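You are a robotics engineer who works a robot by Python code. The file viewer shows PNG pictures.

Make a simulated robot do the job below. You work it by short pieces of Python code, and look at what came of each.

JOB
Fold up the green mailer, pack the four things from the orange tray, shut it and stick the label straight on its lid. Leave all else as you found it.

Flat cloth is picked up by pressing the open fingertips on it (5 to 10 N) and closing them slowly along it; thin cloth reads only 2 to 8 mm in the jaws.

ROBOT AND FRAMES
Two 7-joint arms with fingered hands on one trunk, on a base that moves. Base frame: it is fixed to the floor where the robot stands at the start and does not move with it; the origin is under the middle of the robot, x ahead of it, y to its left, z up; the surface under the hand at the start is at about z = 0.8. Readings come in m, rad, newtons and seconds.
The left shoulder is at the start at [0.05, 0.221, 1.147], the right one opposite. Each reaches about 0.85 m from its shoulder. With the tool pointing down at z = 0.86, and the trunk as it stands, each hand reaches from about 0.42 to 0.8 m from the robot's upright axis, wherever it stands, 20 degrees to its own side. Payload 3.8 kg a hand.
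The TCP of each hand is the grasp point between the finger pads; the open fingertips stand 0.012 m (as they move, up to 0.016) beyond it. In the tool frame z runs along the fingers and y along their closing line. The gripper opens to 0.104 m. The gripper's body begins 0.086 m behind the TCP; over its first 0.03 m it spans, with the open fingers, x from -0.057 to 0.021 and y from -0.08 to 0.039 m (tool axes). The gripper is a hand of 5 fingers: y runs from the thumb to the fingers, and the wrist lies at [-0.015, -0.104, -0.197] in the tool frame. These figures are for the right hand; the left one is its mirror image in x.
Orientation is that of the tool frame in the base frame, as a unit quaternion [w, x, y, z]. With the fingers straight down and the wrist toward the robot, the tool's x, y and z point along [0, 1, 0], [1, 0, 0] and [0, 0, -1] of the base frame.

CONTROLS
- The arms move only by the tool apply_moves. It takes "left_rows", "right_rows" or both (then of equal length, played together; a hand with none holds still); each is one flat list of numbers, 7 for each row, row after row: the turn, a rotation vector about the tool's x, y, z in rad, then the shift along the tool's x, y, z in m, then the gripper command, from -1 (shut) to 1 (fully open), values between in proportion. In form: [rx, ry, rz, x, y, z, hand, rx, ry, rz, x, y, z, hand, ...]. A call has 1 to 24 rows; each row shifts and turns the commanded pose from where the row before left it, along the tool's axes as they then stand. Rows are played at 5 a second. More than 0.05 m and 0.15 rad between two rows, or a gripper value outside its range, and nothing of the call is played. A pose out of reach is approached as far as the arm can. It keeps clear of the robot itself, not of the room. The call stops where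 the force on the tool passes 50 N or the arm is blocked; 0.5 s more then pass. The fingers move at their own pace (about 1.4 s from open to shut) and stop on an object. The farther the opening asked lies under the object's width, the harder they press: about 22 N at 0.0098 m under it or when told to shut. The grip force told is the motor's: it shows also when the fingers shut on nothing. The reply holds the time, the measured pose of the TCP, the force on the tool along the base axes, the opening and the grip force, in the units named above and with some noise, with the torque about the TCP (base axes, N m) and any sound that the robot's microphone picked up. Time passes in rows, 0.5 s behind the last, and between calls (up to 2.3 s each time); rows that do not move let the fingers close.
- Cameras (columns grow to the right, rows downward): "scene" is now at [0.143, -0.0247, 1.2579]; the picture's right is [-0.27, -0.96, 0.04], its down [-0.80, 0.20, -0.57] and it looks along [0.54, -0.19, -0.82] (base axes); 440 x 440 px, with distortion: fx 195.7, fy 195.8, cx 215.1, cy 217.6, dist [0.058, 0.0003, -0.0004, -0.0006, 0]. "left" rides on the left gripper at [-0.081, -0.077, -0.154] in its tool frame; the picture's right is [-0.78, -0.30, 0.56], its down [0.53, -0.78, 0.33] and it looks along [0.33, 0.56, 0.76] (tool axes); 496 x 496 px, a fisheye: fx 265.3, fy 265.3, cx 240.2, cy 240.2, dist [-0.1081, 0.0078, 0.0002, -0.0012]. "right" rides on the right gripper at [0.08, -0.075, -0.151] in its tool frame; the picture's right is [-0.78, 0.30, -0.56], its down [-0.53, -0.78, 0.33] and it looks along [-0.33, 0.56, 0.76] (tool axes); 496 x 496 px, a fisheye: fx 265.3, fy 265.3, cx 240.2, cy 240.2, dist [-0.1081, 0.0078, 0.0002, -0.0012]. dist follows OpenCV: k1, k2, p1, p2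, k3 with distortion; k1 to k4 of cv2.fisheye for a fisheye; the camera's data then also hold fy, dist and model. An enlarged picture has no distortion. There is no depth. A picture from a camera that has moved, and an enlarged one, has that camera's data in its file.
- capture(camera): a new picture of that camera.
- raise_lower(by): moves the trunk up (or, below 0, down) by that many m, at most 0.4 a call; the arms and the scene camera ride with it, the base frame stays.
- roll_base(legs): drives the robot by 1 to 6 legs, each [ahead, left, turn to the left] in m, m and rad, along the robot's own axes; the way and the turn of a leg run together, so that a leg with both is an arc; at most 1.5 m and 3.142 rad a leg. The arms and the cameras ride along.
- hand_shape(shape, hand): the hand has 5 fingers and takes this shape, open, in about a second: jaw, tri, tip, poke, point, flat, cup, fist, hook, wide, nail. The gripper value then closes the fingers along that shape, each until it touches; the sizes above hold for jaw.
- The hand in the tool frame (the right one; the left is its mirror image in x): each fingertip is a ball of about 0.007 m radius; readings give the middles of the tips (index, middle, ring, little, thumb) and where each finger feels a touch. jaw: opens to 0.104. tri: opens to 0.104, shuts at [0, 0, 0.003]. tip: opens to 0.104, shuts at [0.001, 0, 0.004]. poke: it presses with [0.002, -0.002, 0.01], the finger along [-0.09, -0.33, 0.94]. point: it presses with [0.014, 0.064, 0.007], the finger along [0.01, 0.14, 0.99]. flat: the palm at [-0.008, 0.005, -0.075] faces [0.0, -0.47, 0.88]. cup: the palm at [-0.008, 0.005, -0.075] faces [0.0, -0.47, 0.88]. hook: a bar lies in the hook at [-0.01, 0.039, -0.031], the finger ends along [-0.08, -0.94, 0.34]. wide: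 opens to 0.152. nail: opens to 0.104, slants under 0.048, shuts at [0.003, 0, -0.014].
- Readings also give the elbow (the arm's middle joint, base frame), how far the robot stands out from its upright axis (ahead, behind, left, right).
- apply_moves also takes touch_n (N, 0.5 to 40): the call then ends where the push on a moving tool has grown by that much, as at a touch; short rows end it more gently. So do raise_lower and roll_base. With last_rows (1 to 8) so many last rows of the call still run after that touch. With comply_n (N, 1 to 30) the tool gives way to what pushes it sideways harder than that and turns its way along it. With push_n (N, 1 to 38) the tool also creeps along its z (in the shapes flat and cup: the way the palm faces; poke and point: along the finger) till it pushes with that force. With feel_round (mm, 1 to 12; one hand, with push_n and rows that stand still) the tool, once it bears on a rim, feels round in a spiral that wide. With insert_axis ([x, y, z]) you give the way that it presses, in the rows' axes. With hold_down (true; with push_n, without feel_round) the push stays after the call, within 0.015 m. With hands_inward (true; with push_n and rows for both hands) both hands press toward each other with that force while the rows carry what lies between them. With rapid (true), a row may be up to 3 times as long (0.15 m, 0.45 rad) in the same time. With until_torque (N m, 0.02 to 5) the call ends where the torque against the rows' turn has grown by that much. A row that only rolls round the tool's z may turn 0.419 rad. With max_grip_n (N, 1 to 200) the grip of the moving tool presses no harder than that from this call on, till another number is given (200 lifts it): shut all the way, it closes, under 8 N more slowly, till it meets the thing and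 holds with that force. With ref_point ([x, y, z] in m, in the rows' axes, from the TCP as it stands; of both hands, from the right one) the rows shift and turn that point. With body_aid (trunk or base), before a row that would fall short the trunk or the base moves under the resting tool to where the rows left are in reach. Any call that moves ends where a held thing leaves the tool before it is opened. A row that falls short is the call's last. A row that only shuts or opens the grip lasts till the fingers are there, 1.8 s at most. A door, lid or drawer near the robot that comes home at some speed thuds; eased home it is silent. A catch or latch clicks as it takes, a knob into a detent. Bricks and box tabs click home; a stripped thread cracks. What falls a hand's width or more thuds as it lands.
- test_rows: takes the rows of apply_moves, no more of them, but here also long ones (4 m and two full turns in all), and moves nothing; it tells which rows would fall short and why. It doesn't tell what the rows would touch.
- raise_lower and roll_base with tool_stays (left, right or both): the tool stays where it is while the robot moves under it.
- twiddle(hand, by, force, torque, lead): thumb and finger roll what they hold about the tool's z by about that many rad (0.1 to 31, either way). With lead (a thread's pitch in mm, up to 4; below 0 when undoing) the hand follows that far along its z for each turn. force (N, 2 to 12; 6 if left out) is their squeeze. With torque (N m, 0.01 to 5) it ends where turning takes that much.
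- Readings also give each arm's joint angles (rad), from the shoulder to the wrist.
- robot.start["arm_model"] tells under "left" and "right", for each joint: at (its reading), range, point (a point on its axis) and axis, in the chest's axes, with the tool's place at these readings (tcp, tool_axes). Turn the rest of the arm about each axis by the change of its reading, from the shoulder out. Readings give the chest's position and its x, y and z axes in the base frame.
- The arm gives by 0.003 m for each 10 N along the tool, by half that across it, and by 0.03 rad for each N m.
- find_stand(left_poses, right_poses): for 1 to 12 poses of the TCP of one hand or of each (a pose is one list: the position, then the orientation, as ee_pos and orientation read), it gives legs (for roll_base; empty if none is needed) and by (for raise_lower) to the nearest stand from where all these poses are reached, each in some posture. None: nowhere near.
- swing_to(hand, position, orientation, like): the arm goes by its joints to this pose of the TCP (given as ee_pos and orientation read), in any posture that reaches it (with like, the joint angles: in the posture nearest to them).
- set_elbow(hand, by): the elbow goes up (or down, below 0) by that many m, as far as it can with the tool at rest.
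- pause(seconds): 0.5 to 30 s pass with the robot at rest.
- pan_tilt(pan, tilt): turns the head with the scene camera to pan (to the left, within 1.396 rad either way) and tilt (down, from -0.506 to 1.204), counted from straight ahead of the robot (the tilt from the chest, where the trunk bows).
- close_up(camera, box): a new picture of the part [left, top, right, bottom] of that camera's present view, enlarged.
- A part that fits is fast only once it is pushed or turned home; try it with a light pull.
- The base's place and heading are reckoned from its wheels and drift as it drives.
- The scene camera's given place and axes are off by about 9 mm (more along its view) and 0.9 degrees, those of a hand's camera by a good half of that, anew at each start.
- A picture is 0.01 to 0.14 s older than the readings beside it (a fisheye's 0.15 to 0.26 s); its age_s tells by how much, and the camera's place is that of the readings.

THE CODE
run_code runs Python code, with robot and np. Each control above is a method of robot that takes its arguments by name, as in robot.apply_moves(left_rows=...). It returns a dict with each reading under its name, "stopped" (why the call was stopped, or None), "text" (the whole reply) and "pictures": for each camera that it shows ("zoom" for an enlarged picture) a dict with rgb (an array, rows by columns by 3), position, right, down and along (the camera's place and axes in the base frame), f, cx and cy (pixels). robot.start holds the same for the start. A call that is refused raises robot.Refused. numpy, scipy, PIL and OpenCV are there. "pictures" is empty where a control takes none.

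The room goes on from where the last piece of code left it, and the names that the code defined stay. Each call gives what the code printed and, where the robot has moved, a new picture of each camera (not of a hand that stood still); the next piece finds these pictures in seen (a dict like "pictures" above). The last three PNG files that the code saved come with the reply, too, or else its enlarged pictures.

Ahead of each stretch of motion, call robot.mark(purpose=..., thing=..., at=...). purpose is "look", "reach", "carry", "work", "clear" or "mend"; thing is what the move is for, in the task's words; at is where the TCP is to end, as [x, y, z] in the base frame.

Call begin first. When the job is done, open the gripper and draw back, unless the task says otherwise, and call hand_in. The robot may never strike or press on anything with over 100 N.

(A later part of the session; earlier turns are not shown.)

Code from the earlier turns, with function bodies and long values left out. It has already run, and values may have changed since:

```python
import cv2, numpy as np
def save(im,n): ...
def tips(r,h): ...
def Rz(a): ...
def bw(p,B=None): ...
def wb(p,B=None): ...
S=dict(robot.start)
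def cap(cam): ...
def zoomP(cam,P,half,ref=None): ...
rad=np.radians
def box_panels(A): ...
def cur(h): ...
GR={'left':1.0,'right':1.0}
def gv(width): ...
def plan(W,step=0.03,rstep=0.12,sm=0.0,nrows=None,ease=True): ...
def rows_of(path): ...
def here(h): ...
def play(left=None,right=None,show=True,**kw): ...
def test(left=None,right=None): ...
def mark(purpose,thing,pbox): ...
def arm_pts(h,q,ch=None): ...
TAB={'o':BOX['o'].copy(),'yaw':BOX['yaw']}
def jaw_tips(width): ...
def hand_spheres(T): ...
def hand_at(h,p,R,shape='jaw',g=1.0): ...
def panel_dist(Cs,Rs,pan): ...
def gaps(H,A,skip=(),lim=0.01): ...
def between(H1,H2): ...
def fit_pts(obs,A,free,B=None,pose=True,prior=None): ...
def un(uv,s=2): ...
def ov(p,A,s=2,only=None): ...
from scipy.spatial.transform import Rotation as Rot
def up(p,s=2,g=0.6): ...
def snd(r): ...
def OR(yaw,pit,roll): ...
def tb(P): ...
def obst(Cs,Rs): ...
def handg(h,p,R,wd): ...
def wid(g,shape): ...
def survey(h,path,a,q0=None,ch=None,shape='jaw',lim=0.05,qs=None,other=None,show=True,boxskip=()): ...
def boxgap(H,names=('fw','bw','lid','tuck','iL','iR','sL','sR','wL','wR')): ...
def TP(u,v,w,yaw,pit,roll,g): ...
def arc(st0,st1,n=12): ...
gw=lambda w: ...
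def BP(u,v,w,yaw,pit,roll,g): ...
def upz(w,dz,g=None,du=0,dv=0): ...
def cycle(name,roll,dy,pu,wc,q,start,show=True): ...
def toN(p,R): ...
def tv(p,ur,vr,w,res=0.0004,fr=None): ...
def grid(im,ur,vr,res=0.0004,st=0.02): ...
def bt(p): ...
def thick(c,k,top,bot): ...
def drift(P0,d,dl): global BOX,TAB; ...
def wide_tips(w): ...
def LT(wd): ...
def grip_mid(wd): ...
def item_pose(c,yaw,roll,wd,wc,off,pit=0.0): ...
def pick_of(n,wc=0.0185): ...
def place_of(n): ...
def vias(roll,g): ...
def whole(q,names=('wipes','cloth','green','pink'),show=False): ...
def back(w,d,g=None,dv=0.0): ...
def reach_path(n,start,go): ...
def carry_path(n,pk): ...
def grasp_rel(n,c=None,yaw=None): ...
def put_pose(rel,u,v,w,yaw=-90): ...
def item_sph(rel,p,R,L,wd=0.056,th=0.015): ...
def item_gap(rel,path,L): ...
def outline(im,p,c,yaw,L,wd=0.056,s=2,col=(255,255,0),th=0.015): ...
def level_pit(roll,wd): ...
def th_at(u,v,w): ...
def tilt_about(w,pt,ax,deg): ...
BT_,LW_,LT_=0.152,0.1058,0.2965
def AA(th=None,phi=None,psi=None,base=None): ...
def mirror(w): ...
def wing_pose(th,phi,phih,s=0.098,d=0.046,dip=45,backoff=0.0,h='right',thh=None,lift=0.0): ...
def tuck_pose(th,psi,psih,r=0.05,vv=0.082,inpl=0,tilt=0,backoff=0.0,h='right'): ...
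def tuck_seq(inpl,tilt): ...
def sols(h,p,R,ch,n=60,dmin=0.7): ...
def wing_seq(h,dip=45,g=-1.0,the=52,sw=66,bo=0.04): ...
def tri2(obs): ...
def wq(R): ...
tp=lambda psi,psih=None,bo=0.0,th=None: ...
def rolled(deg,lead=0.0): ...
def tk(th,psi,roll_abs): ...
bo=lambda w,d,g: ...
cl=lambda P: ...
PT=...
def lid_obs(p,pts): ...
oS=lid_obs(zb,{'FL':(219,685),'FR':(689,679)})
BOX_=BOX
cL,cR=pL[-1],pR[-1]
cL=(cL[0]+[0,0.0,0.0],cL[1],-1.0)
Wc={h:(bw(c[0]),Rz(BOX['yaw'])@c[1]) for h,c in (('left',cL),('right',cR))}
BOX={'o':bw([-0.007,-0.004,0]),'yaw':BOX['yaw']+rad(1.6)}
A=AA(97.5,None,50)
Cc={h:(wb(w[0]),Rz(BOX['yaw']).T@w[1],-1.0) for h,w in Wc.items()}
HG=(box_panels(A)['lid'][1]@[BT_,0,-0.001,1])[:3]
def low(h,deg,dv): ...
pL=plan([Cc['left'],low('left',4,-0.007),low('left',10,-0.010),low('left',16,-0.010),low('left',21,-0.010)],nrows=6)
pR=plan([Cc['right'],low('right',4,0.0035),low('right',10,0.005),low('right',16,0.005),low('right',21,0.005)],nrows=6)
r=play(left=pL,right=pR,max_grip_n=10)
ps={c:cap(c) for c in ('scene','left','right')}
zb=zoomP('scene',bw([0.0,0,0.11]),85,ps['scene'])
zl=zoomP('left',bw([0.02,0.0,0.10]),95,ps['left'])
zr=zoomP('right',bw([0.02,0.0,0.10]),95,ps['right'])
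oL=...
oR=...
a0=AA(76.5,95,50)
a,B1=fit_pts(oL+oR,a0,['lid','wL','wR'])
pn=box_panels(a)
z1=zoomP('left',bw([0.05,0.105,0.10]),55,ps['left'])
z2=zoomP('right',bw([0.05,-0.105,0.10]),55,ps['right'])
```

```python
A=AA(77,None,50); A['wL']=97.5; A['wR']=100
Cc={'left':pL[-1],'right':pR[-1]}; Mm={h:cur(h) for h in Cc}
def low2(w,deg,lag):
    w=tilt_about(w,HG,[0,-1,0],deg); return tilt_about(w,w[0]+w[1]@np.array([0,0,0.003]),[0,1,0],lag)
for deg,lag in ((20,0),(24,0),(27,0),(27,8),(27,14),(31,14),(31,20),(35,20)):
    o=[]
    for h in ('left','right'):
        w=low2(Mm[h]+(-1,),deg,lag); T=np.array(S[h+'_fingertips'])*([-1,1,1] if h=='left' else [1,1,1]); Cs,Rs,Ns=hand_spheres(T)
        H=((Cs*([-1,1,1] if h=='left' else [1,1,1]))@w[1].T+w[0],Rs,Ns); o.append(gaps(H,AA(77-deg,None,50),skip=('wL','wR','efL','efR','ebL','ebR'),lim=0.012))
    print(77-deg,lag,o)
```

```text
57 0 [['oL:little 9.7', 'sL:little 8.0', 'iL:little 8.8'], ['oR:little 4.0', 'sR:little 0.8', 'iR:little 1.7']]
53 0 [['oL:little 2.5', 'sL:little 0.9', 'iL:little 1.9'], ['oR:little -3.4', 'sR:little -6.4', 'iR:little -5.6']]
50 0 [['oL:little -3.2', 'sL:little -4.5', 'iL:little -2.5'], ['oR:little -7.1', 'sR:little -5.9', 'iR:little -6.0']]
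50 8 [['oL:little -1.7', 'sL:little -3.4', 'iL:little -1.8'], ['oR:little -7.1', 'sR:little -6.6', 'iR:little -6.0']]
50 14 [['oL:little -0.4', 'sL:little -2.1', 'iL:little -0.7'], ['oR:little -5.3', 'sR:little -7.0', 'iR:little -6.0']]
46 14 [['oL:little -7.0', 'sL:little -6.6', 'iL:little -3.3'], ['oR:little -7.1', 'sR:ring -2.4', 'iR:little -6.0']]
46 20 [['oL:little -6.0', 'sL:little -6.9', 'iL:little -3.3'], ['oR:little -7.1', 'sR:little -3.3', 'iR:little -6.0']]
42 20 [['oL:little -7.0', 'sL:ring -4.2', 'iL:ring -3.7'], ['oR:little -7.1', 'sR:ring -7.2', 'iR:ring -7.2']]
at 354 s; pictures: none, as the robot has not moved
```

```python
def low3(h,w,deg,tw,dv,lag=0):
    w=low2(w,deg,lag); sg=1 if h=='right' else -1
    w=tilt_about(w,w[0]+w[1]@np.array([0.003*sg,0.003,0.003]),w[1][:,2],tw*sg); return (w[0]+[0,-sg*dv,0],w[1],-1.0)
def real_hand(h,w):
    m=[-1,1,1] if h=='left' else [1,1,1]; Cs,Rs,Ns=hand_spheres(np.array(S[h+'_fingertips'])*m); return ((Cs*m)@w[1].T+w[0],Rs,Ns)
for deg,tw,dv in ((27,-15,0),(27,15,0),(31,-15,0.003),(31,-22,0.003),(34,-22,0.003),(34,-28,0.003),(37,-28,0.004)):
    o=[];Hs=[]
    for h in ('left','right'):
        w=low3(h,Mm[h]+(-1,),deg,tw,dv); H=real_hand(h,w); Hs.append(H)
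        Q,b,e,mg=survey(h,plan([Mm[h]+(-1,),w]),A,shape='wide',show=False,boxskip=tuple(box_panels(A)))
        o.append((gaps(H,AA(77-deg,None,50),skip=('wL','wR','efL','efR','ebL','ebR'),lim=0.008),mg[[3,5,6]].round(2).tolist()))
    print(77-deg,tw,dv,o,between(*Hs))
```

```text
50 -15 0 [(['oL:little 4.2', 'sL:little 4.0'], [0.24, 0.29, 0.21]), (['oR:little -1.3', 'sR:little -0.9', 'iR:ring 4.6'], [0.22, 0.23, 0.11])] cam-cam 14
50 15 0 [(['oL:little -5.4', 'sL:little -7.0', 'iL:little -6.5'], [0.24, 0.29, 0.0]), (['fw:little 7.0', 'oR:little -8.5', 'sR:little -4.8', 'iR:little -7.1'], [0.22, 0.23, 0.0])] wrist-wrist 26
46 -15 0.003 [(['oL:little 3.3', 'sL:little 4.1', 'iL:ring 5.6'], [0.24, 0.29, 0.14]), (['oR:ring 0.5', 'sR:ring -3.4', 'iR:ring -2.6'], [0.22, 0.23, 0.04])] cam-cam 20
46 -22 0.003 [(['sL:ring 7.1'], [0.24, 0.29, 0.2]), (['fw:thumb 5.1', 'oR:ring 1.4', 'sR:ring -1.5', 'iR:ring -0.8'], [0.22, 0.23, 0.11])] cam-cam 17
43 -22 0.003 [(['fw:thumb 1.8', 'oL:ring 3.2', 'sL:ring 2.2', 'iL:ring 4.3'], [0.24, 0.29, 0.15]), (['fw:thumb -2.8', 'oR:ring -3.5', 'sR:ring -6.4', 'iR:ring -4.8'], [0.22, 0.23, 0.06])] cam-cam 17
43 -28 0.003 [(['fw:thumb -1.0', 'oL:ring 5.4', 'sL:ring 4.7', 'iL:thumb 6.5'], [0.24, 0.29, 0.21]), (['fw:thumb -5.8', 'oR:ring -2.6', 'sR:ring -4.0', 'iR:ring -1.6'], [0.22, 0.23, 0.12])] cam-cam 17
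40 -28 0.004 [(['fw:thumb -9.1', 'oL:ring 1.0', 'sL:ring 0.6', 'iL:thumb 4.0'], [0.24, 0.29, 0.16]), (['fw:thumb -10.9', 'oR:ring -6.5', 'sR:ring -6.2', 'iR:ring -1.1'], [0.22, 0.2, 0.08])] cam-cam 19
at 354 s; pictures: none, as the robot has not moved
```

```python
ks=((0,0,0),(8,-2,0),(15,-8,0),(22,-15,0.001),(28.5,-20,0.002))
pL=plan([low3('left',Cc['left'],*k) for k in ks],nrows=8); pR=plan([low3('right',Cc['right'],*k) for k in ks],nrows=8)
tt=robot.test_rows(left_rows=rows_of(pL),right_rows=rows_of(pR)); print(tt['text'][:200])
if 'every row' in tt['text']:
    mark('work','lid of the green mailer',pR[-1][0])
    r=play(left=pL,right=pR,touch_n=7); snd(r); print(r['left_torque'],r['right_torque'])
    ps={c:cap(c) for c in ('scene','left','right')}; a=AA(49,95,50)
    zb=zoomP('scene',bw([0.0,0,0.10]),85,ps['scene']); save(ov(zb,a),'c.png')
    save(ov(ps['left'],a),'a.png'); save(ov(ps['right'],a),'b.png')
```

```text
every row is in reach
left fingertips at the last pose, as now bent (base frame): [[0.522, -0.161, 0.924], [0.524, -0.155, 0.908], [0.524, -0.146, 0.893], [0.522, -0.131, 0.881], [0.511, -0.169, 0.909
t 356.6 stopped: None
  left box [-0.022  0.101  0.113] F [-0.775 10.329  0.2  ] w 0.0 gf 9.7 q [0.597, 0.684, -1.424, 1.939, -1.408, -1.618, 2.78]
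  right box [-0.026 -0.099  0.111] F [ -1.244 -10.616   0.6  ] w 0.0 gf 10.5 q [0.607, 0.719, -1.442, 1.939, -1.388, -1.641, 2.859]
  | left_touch: [[-0.0057, 0.0113, 0.008], [0.0064, 0.0013, 0.0094], -, -, [0.0, -0.0067, -0.0087]]
  | right_touch: [[0.0054, 0.0112, 0.0087], -, -, -, [0.001, -0.0064, -0.0077]]
  | left joints allow a turn about the tool's z of: [2.618, -2.094]
  | right joints allow a turn about the tool's z of: [2.269, -2.793]
  err left [-1.189  5.551  1.731] mm 1.3 deg
  err right [-1.329 -4.349  3.714] mm 1.4 deg
SOUND []
[-0.25, 0.28, 0.38] [0.41, -0.11, -0.37]
at 357 s; pictures: scene, right, left, c.png, a.png, b.png
```

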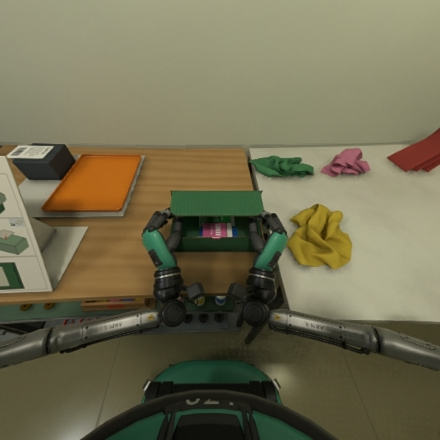

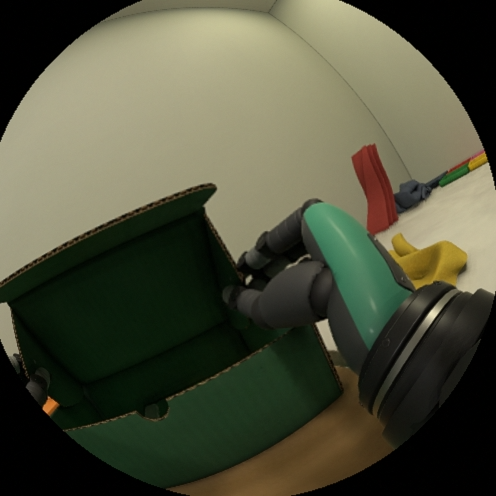

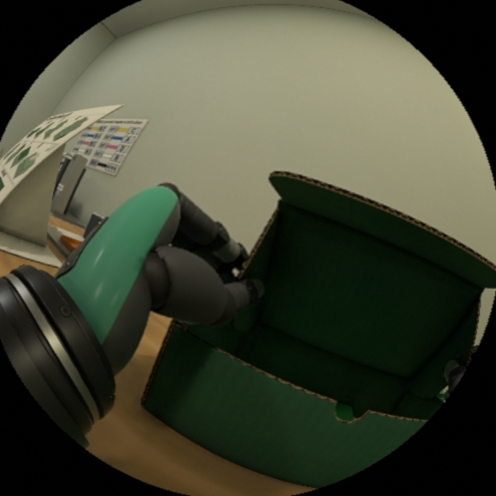

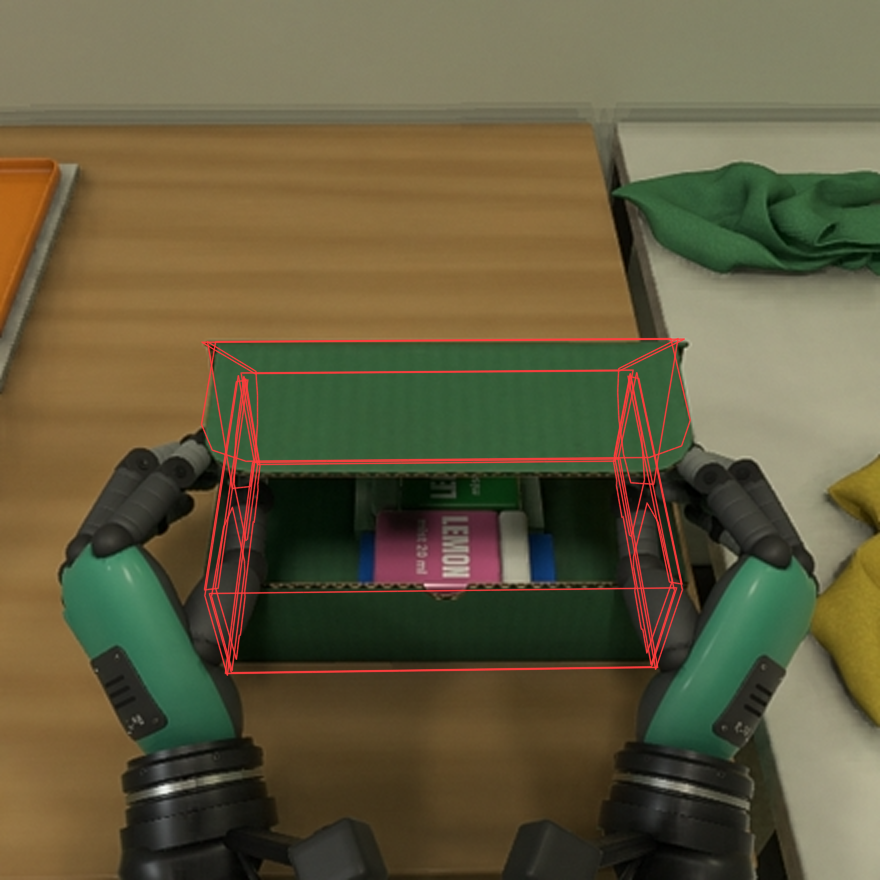

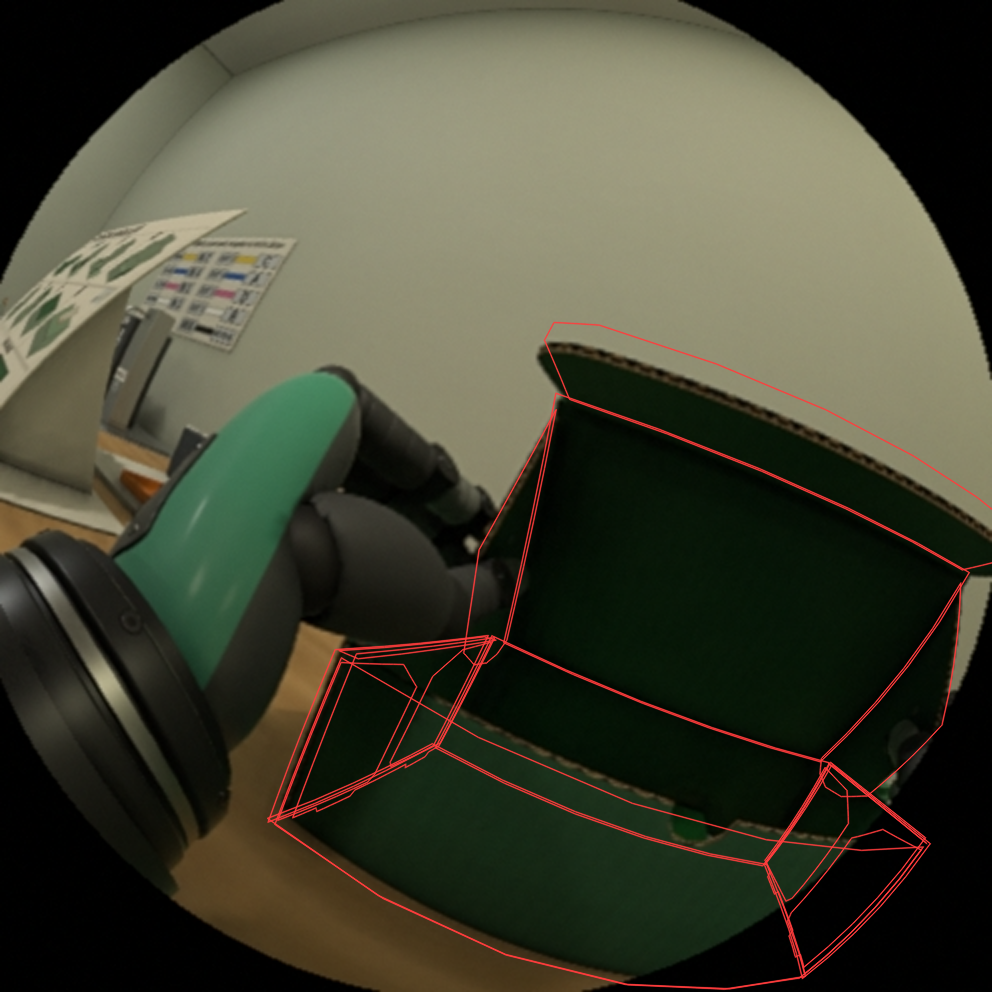

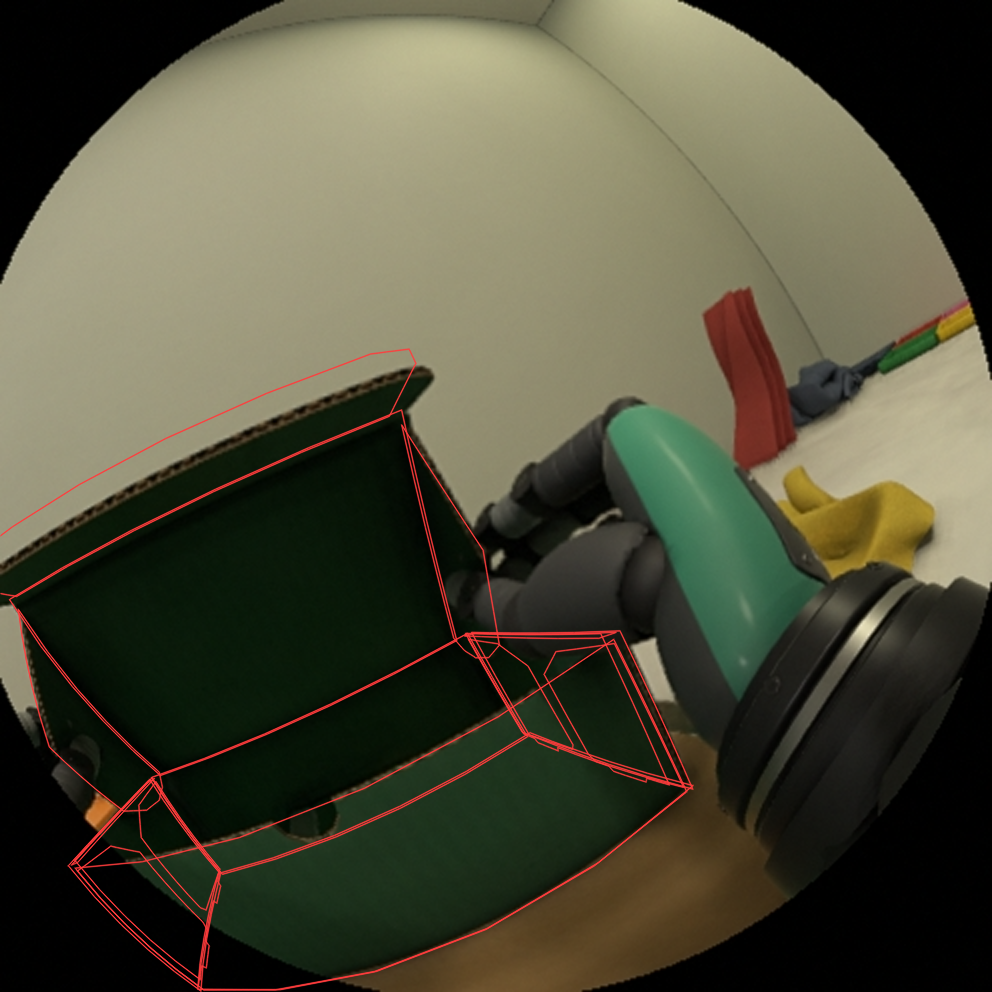

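```python
z1=zoomP('left',bw([0.03,-0.105,0.085]),28,ps['left']); save(up(z1,g=0.4),'a.png')
z2=zoomP('right',bw([0.03,0.105,0.085]),28,ps['right']); save(up(z2,g=0.4),'b.png')
z3=zoomP('scene',bw([-0.03,0,0.07]),62,ps['scene']); save(up(z3,g=0.5),'c.png')
```

```text
at 357 s; pictures: a.png, b.png, c.png
```

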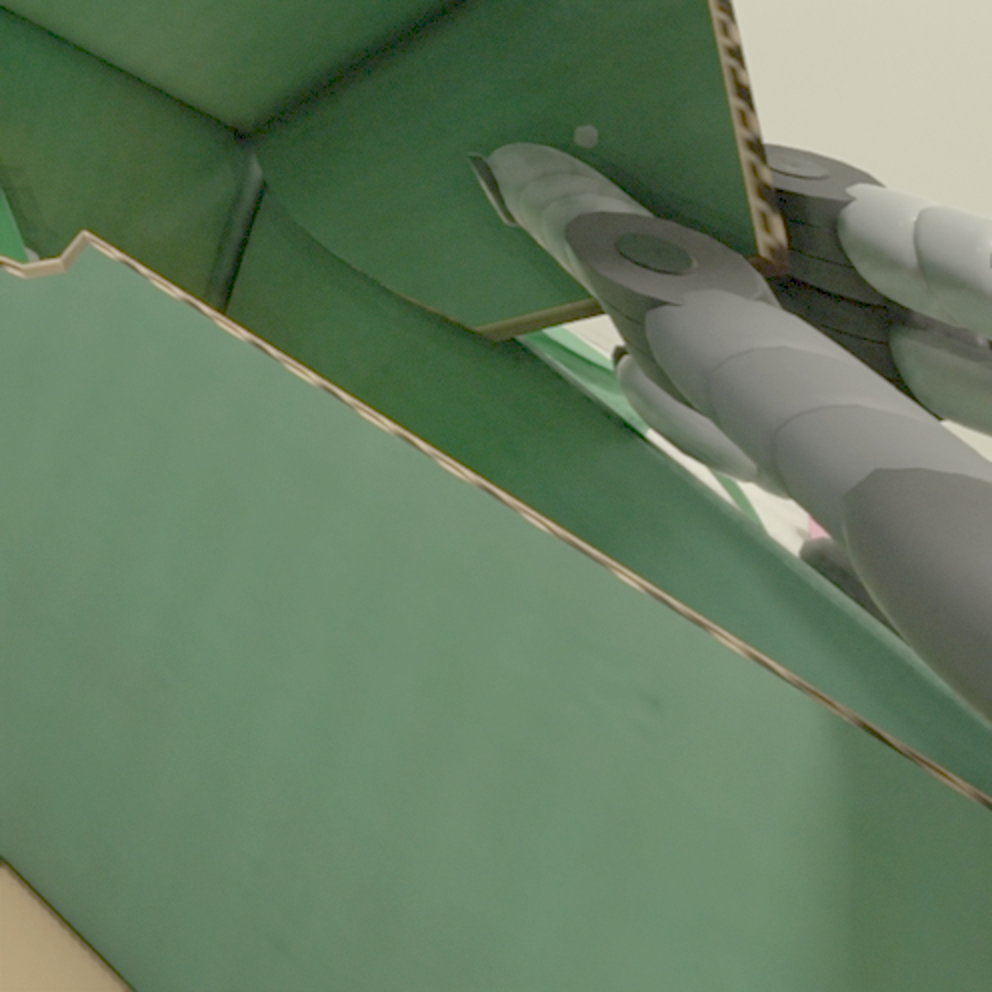

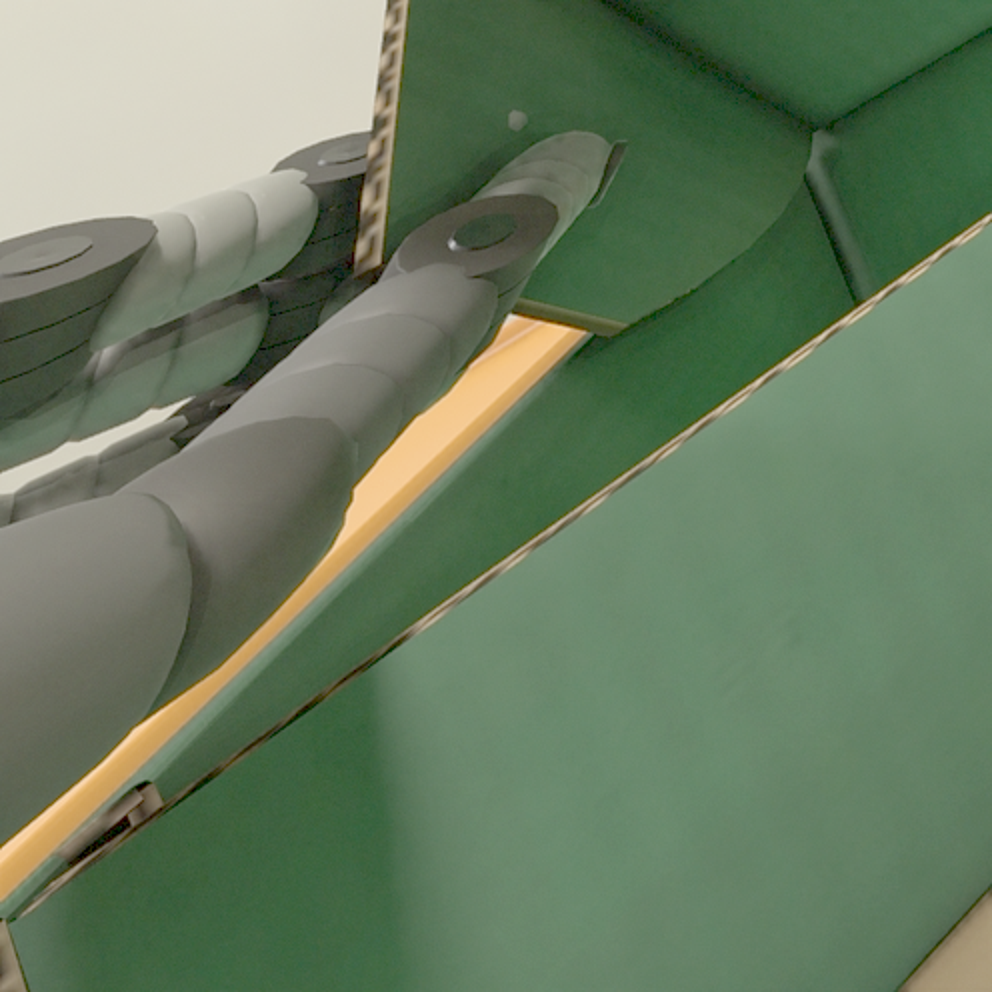

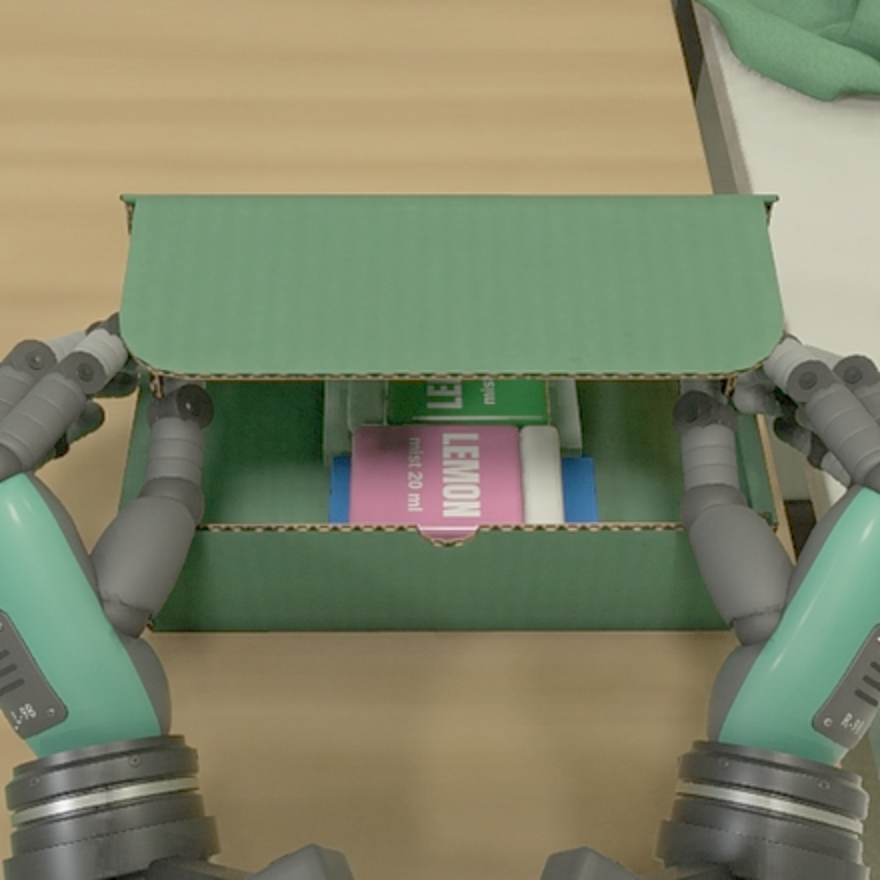

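```python
RT_,AF_=0.045,0.024
def claw_pts(th,psi,v=0.0,r=None,a_=None,offT=0.0075,offF=0.008):
    pn=box_panels(AA(th,None,psi))
    return (pn['tuck'][1]@[LT_+(r or RT_),v,-offT,1])[:3],(pn['lid'][1]@[LT_-(a_ or AF_),v,-offF,1])[:3]
def claw_from(cT,cF,yaw=0.0):
    d=cF-cT; D=np.hypot(d[0],d[2]); wd=(D-0.015)/(0.104/0.104); T=jaw_tips(wd); f=0.5*(T[0]+T[1]); e=f-T[4]
    pit=np.degrees(np.arctan2(d[2],d[0])+np.arctan2(e[2],e[1])); R=OR(yaw,pit,0)
    return (cT-R@T[4],R,gw(wd)),pit,wd
for th,psi in ((60,55),(55,62),(50,72),(45,85),(40,96),(35,107),(28,107),(22,107)):
    w,pit,wd=claw_from(*claw_pts(th,psi)); tip=(box_panels(AA(th,None,psi))['tuck'][1]@[LT_+0.069,0,-0.002,1])[:3]
    print(th,psi,'pitch %.0f open %.3f'%(pit,wd),w[0],'tip',tip,gaps(hand_at('right',w[0],w[1],'jaw',gv(wd)),AA(th,89,psi),lim=0.004))
g3=gw(0.036); a=AA(52,89,55); paths={}
for h,sg,c in (('left',1,pL[-1]),('right',-1,pR[-1])):
    m=here(h); o1=(m[0]+[0,sg*0.002,0],m[1],gw(0.016)); o2=(m[0]+[0,sg*0.005,0],m[1],g3)
    W=[o2,(o2[0]+[-0.03,sg*0.004,0.004],m[1],g3),(o2[0]+[-0.06,sg*0.02,0.012],m[1],g3)]
    if h=='right':
        end=(np.array([-0.085,-0.01,0.255]),OR(0,25,0),gw(0.06))
        W+=[(np.array([-0.125,-0.10,0.17]),Rot.from_matrix([m[1],m[1],end[1]]).mean().as_matrix(),g3),(np.array([-0.125,-0.045,0.235]),Rot.from_matrix([m[1],end[1],end[1],end[1]]).mean().as_matrix(),gw(0.05)),end]
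    else:
        W+=[(np.array([-0.09,0.19,0.14]),Rz(rad(-25))@m[1],g3)]
    paths[h]=[c,o1,o2]+plan(W,step=0.035,rstep=0.14,sm=0.03)[1:]
N=max(len(p) for p in paths.values())
HL=[handg('left',w[0],w[1],wid(w[2],'wide')) for w in paths['left']+[paths['left'][-1]]*N]
survey('left',paths['left'][2:],a,shape='wide',lim=0.03); Q=survey('right',paths['right'][2:],a,shape='wide',lim=0.04,other=HL[2:])[0]
survey('right',paths['right'][2:],AA(66,89,52),shape='wide',lim=0.02)
cw=[claw_from(*claw_pts(th,psi))[0] for th,psi in ((45,85),(40,96),(35,107),(28,107),(22,107))]
survey('right',plan([paths['right'][-1]]+cw),a,q0=Q[-1],shape='wide',lim=0.04,other=HL[-1],boxskip=tuple(box_panels(A)))
tt=test(left=paths['left'],right=paths['right'])
```

```text
60 55 pitch -23 open 0.053 [-0.005  0.     0.2  ] tip [-0.062  0.     0.208] ['lid:middle -5.7', 'tuck:thumb -1.5']
55 62 pitch -13 open 0.052 [-0.016  0.     0.189] tip [-0.073  0.     0.186] ['lid:middle -5.5', 'tuck:thumb -1.5']
50 72 pitch -2 open 0.050 [-0.025  0.     0.177] tip [-0.079  0.     0.161] ['lid:middle -5.2', 'tuck:thumb -1.5']
45 85 pitch 12 open 0.047 [-0.032  0.     0.163] tip [-0.077  0.     0.134] ['lid:middle -4.7', 'tuck:thumb -1.4']
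40 96 pitch 25 open 0.043 [-0.037  0.     0.15 ] tip [-0.072  0.     0.112] ['lid:middle -4.5', 'tuck:thumb -1.6']
35 107 pitch 38 open 0.040 [-0.04   0.     0.137] tip [-0.062  0.     0.093] ['lid:middle -3.8', 'tuck:thumb -1.5']
28 107 pitch 45 open 0.040 [-0.046  0.     0.122] tip [-0.063  0.     0.076] ['lid:middle -3.8', 'tuck:thumb -1.5']
22 107 pitch 51 open 0.040 [-0.05   0.     0.109] tip [-0.062  0.     0.061] ['lid:middle -3.8', 'tuck:thumb -1.5']
  n 6 ikerr 45.3 margins [0.92 1.1  1.07 0.17 1.26 0.32 0.  ] qend [-0.24  1.17 -0.65  2.34 -1.6  -1.14  3.  ] elbow [-0.412  0.391  0.218]
    wL:index 4@0 fw:thumb 8@0 bench:wrist 11@0 bench:forearm 11@0 iL:thumb 16@0 sL:thumb 17@0 oL:thumb 20@0 efL:thumb 21@0 lid:index 28@0
  n 13 ikerr 60.6 margins [1.68 0.41 0.68 0.   1.41 0.   0.14] qend [ 0.65  0.   -0.8   2.48 -0.42 -2.01  0.51] elbow [-0.21  -0.289  0.103]
    wR:index 3@0 fw:thumb 7@0 bench:wrist 8@0 bench:forearm 10@0 white:forearm 20@0 iR:thumb 20@0 sR:thumb 21@0 oR:thumb 25@0 efR:thumb 25@0 tuck:index 25@6 other:cam 28@0 lid:index 33@0 white:wrist 38@2
  n 13 ikerr 60.6 margins [1.68 0.41 0.68 0.   1.41 0.   0.14] qend [ 0.65  0.   -0.8   2.48 -0.42 -2.01  0.51] elbow [-0.21  -0.289  0.103]
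    wR:index 3@0 fw:thumb 7@0 bench:wrist 8@0 bench:forearm 10@0
  n 11 ikerr 0.1 margins [1.37 0.41 1.54 0.03 1.77 0.   1.8 ] qend [ 0.22  0.42 -1.02  2.24 -1.09 -1.17  1.2 ] elbow [-0.332 -0.409  0.073]
    
TEST 15 rows: left hand would fall short: row 7, 8 (row 7: joint 7 at its end (1 is at the shoulder); short by 0.02 m and 0.122 rad; another posture of the arm reaches the last pose; with body_aid the robot looks for a place from which the rows are in reach)
right hand would fall short: row 8, 9, 10, 11, 12, 13, 14, 15 (row 8: joint 4 at its end (1 is at the shoulder); short by 0.019 m and 0.14 rad; another posture of the arm reaches the last pose; with body_aid the robot looks for a place from which the rows are in reach)
left fingertips at the last pose, as now bent (base frame): [[0.49, -0.052, 0.952], [0.489, -0.048, 0.935], [0.496, -0.04, 0.921], [0.5, -0.026, 0.909], [0.474, -0.056, 0.939]]
right fingertips at the last pose, as now bent (base frame): [[0.433, -0.243, 1.056], [0.418, -0.254, 1.056], [0.408, -0.267, 1.056], [0.401, -0.282, 1.068], [0.415, -0.237, 1.051]]
at 357 s; pictures: scene
```

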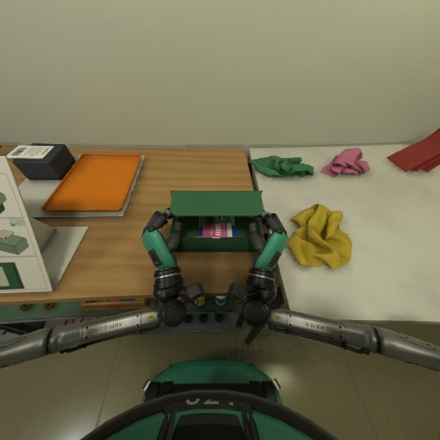

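```python
pic=cap('scene')
print(type(pic), [k for k in pic] if isinstance(pic,dict) else None)
print(A)
for h in ('left','right'):
    w=here(h); print(h,w[0].round(4),w[1].round(3).tolist(),w[2], S[h+'_joint angles'])
print(HG,BT_,LW_,LT_,RT_,AF_)
print({k:v for k,v in S.items() if 'force' in k or 'open' in k})
import inspect
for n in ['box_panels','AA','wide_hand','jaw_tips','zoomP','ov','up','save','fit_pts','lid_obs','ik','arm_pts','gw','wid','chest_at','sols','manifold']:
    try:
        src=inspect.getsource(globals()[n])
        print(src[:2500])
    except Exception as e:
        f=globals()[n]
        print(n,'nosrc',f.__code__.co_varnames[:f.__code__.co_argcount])
```

```text
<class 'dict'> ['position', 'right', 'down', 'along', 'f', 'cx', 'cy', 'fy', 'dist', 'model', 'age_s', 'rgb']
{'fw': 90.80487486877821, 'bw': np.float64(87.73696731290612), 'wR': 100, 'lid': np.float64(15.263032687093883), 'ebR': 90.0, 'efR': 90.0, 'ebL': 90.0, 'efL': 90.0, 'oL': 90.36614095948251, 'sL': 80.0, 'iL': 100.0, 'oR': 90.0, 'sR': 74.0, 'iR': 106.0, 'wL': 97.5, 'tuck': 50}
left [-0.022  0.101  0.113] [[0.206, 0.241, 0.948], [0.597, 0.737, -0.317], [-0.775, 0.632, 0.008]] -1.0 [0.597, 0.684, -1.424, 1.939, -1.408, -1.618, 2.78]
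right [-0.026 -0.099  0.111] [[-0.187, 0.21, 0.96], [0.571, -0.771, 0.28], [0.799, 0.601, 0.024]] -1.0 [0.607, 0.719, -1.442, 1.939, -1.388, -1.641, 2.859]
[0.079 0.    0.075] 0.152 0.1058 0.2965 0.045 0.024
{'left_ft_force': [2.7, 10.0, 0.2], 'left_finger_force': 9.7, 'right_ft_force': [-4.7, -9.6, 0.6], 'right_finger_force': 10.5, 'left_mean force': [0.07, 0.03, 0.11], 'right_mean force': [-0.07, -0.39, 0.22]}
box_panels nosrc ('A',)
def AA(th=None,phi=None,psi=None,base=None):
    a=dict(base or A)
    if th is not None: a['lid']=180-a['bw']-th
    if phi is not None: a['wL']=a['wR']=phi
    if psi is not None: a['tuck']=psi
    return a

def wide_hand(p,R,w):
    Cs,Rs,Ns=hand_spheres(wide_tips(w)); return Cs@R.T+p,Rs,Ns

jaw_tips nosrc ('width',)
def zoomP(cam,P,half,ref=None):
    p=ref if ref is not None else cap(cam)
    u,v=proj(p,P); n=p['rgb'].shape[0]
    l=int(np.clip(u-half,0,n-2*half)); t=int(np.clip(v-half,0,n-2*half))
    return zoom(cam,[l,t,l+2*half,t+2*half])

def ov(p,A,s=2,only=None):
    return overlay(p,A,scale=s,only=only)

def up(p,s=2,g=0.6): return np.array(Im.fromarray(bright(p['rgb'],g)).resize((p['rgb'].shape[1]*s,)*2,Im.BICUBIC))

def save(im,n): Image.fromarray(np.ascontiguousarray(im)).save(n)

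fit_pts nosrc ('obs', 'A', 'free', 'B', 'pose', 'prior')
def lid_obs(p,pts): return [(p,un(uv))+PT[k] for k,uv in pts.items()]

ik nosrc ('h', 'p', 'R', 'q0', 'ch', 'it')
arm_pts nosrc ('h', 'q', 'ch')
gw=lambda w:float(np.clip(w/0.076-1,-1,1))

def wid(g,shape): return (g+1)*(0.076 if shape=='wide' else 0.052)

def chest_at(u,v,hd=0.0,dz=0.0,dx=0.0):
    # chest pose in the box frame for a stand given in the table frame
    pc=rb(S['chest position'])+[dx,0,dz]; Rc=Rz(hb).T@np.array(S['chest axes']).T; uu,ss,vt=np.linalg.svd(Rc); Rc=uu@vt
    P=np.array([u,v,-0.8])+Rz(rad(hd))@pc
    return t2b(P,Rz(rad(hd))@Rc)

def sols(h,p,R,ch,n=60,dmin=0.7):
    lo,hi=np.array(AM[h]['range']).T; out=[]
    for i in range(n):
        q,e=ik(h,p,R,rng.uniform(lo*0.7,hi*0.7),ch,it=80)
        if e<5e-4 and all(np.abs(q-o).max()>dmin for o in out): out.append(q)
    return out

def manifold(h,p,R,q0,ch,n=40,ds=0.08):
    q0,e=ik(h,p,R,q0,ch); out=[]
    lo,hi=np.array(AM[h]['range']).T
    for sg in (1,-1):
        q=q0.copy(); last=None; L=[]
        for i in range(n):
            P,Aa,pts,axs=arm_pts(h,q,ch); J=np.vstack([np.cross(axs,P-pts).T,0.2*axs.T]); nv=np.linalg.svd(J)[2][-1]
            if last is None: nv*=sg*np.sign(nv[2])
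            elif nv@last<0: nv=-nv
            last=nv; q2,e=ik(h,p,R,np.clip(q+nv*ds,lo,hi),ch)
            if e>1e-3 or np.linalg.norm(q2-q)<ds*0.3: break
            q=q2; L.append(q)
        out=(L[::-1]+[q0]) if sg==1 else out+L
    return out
at 357 s; pictures: none, as the robot has not moved
```

```python
A=AA(49,95,52)
print(A)
im=ov(pic,A,2); save(np.hstack([up(pic,2),im]),'o.png')
print(tb(S['chest position']), S['robot x, y, heading'])
print(BOX,TAB)
```

```text
{'fw': 90.80487486877821, 'bw': np.float64(87.73696731290612), 'wR': 95, 'lid': np.float64(43.26303268709388), 'ebR': 90.0, 'efR': 90.0, 'ebL': 90.0, 'efL': 90.0, 'oL': 90.36614095948251, 'sL': 80.0, 'iL': 100.0, 'oR': 90.0, 'sR': 74.0, 'iR': 106.0, 'wL': 95, 'tuck': 52}
[-0.415 -0.093  0.353] [0.0469, -0.0804, -0.361]
{'o': array([ 0.501, -0.26 ,  0.8  ]), 'yaw': np.float64(-0.3386105109271198)} {'o': array([ 0.472, -0.151,  0.8  ]), 'yaw': np.float64(-0.37998940789807606)}
at 357 s; pictures: o.png
```

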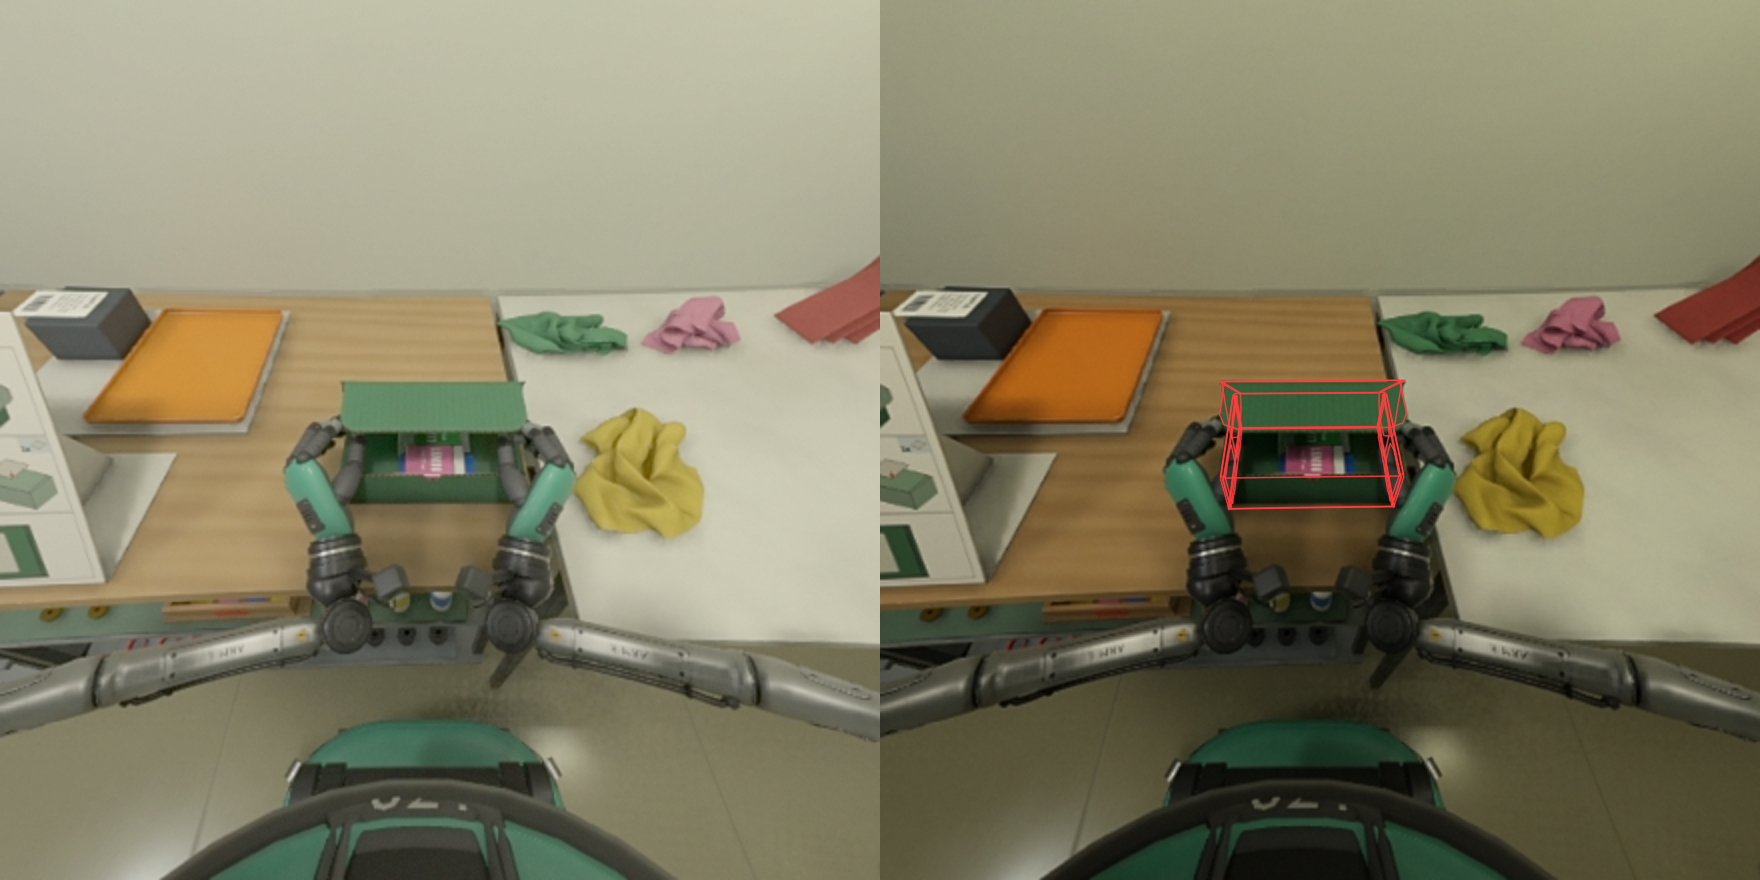

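```python
H=handg('right',np.zeros(3),np.eye(3),0.04)
print(len(H[0]), sorted(set(H[2])))
for n in sorted(set(H[2])):
    m=np.array(H[2])==n; print(n,H[0][m].round(3).tolist()[:4],H[1][m].round(3)[:4])
P,Aa,pts,axs=arm_pts('right',np.array(S['right_joint angles']),None)
print(pts.round(3))
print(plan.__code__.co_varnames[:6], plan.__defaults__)
print(pL[-1][0],pL[-1][2],pR[-1][0],pR[-1][2],GR)
print({k:(v[0] if not hasattr(v[0],'shape') else v[0].round(3).tolist()) for k,v in box_panels(A).items() if k in('tuck','lid','wR','fw')})
for th,psi in [(49,52),(49,70),(49,85),(45,90),(40,98),(35,107),(28,107),(22,107)]:
    cT,cF=claw_pts(th,psi,offF=0.011); w,pit,wd=claw_from(cT,cF)
    H=handg('right',w[0],w[1],wd); pn=box_panels(AA(th,95,psi))
    o=[]
    for n in ('lid','tuck','fw'):
        d=panel_dist(H[0],H[1],pn[n])[0]; o.append('%s %s %.1f'%(n,H[2][d.argmin()],d.min()*1000))
    print(th,psi,w[0].round(3),round(pit,1),round(wd,4),cT.round(3),cF.round(3),o)
```

```text
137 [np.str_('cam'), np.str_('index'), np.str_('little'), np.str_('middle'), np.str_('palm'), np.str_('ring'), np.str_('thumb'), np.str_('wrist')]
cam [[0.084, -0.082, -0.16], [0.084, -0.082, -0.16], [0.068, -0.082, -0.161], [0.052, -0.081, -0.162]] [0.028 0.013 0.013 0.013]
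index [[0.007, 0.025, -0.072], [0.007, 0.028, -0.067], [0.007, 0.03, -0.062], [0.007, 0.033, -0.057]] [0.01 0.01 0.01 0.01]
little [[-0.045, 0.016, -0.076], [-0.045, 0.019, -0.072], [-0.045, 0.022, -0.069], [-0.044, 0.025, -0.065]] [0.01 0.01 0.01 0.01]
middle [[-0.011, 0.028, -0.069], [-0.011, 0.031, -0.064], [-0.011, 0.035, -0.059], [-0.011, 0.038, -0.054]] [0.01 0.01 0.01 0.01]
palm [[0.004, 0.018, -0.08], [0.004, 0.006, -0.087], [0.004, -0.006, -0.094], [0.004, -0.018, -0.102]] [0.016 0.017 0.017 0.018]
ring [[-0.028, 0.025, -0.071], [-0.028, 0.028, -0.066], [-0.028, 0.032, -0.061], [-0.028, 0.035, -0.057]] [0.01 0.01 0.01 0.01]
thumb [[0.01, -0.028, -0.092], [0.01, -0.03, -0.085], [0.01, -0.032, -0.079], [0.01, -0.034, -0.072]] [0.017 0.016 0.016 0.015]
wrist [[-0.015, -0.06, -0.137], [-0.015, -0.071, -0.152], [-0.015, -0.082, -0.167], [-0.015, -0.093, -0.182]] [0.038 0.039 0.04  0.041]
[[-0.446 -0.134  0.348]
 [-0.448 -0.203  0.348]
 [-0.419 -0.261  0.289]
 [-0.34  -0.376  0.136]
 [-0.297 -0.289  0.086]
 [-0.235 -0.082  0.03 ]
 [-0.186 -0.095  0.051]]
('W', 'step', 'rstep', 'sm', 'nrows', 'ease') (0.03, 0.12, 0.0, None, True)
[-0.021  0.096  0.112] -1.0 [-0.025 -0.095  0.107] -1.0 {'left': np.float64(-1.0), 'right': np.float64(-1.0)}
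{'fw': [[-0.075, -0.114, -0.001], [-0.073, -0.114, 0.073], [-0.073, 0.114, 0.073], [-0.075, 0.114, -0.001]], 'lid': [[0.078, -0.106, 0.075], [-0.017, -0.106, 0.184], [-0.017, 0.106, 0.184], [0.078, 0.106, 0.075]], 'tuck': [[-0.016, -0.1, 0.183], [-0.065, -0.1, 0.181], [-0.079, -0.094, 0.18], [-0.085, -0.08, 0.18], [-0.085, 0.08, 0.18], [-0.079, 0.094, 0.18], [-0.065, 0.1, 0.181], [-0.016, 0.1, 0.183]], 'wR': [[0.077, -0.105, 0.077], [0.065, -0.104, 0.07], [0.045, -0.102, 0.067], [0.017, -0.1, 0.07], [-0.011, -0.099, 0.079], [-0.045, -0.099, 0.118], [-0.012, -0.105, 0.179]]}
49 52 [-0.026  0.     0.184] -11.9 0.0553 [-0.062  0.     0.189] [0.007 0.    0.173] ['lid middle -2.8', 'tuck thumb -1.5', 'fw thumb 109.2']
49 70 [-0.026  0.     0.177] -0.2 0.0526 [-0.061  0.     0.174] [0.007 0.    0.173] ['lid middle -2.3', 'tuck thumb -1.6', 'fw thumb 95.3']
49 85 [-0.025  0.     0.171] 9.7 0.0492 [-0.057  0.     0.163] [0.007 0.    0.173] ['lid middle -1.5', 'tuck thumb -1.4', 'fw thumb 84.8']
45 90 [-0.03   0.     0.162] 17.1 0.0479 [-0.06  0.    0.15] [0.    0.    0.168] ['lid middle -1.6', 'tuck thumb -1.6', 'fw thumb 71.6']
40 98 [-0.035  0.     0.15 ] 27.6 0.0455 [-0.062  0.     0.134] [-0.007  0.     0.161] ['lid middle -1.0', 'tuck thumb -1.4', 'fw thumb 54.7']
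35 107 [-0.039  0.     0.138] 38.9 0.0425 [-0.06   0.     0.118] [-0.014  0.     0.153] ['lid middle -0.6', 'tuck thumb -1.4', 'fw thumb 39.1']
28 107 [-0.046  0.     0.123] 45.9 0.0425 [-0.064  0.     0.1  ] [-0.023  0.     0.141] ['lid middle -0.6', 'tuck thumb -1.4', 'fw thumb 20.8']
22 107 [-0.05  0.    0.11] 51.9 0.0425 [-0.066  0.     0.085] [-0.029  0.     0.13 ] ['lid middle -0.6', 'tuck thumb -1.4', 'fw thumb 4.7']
at 357 s; pictures: none, as the robot has not moved
```

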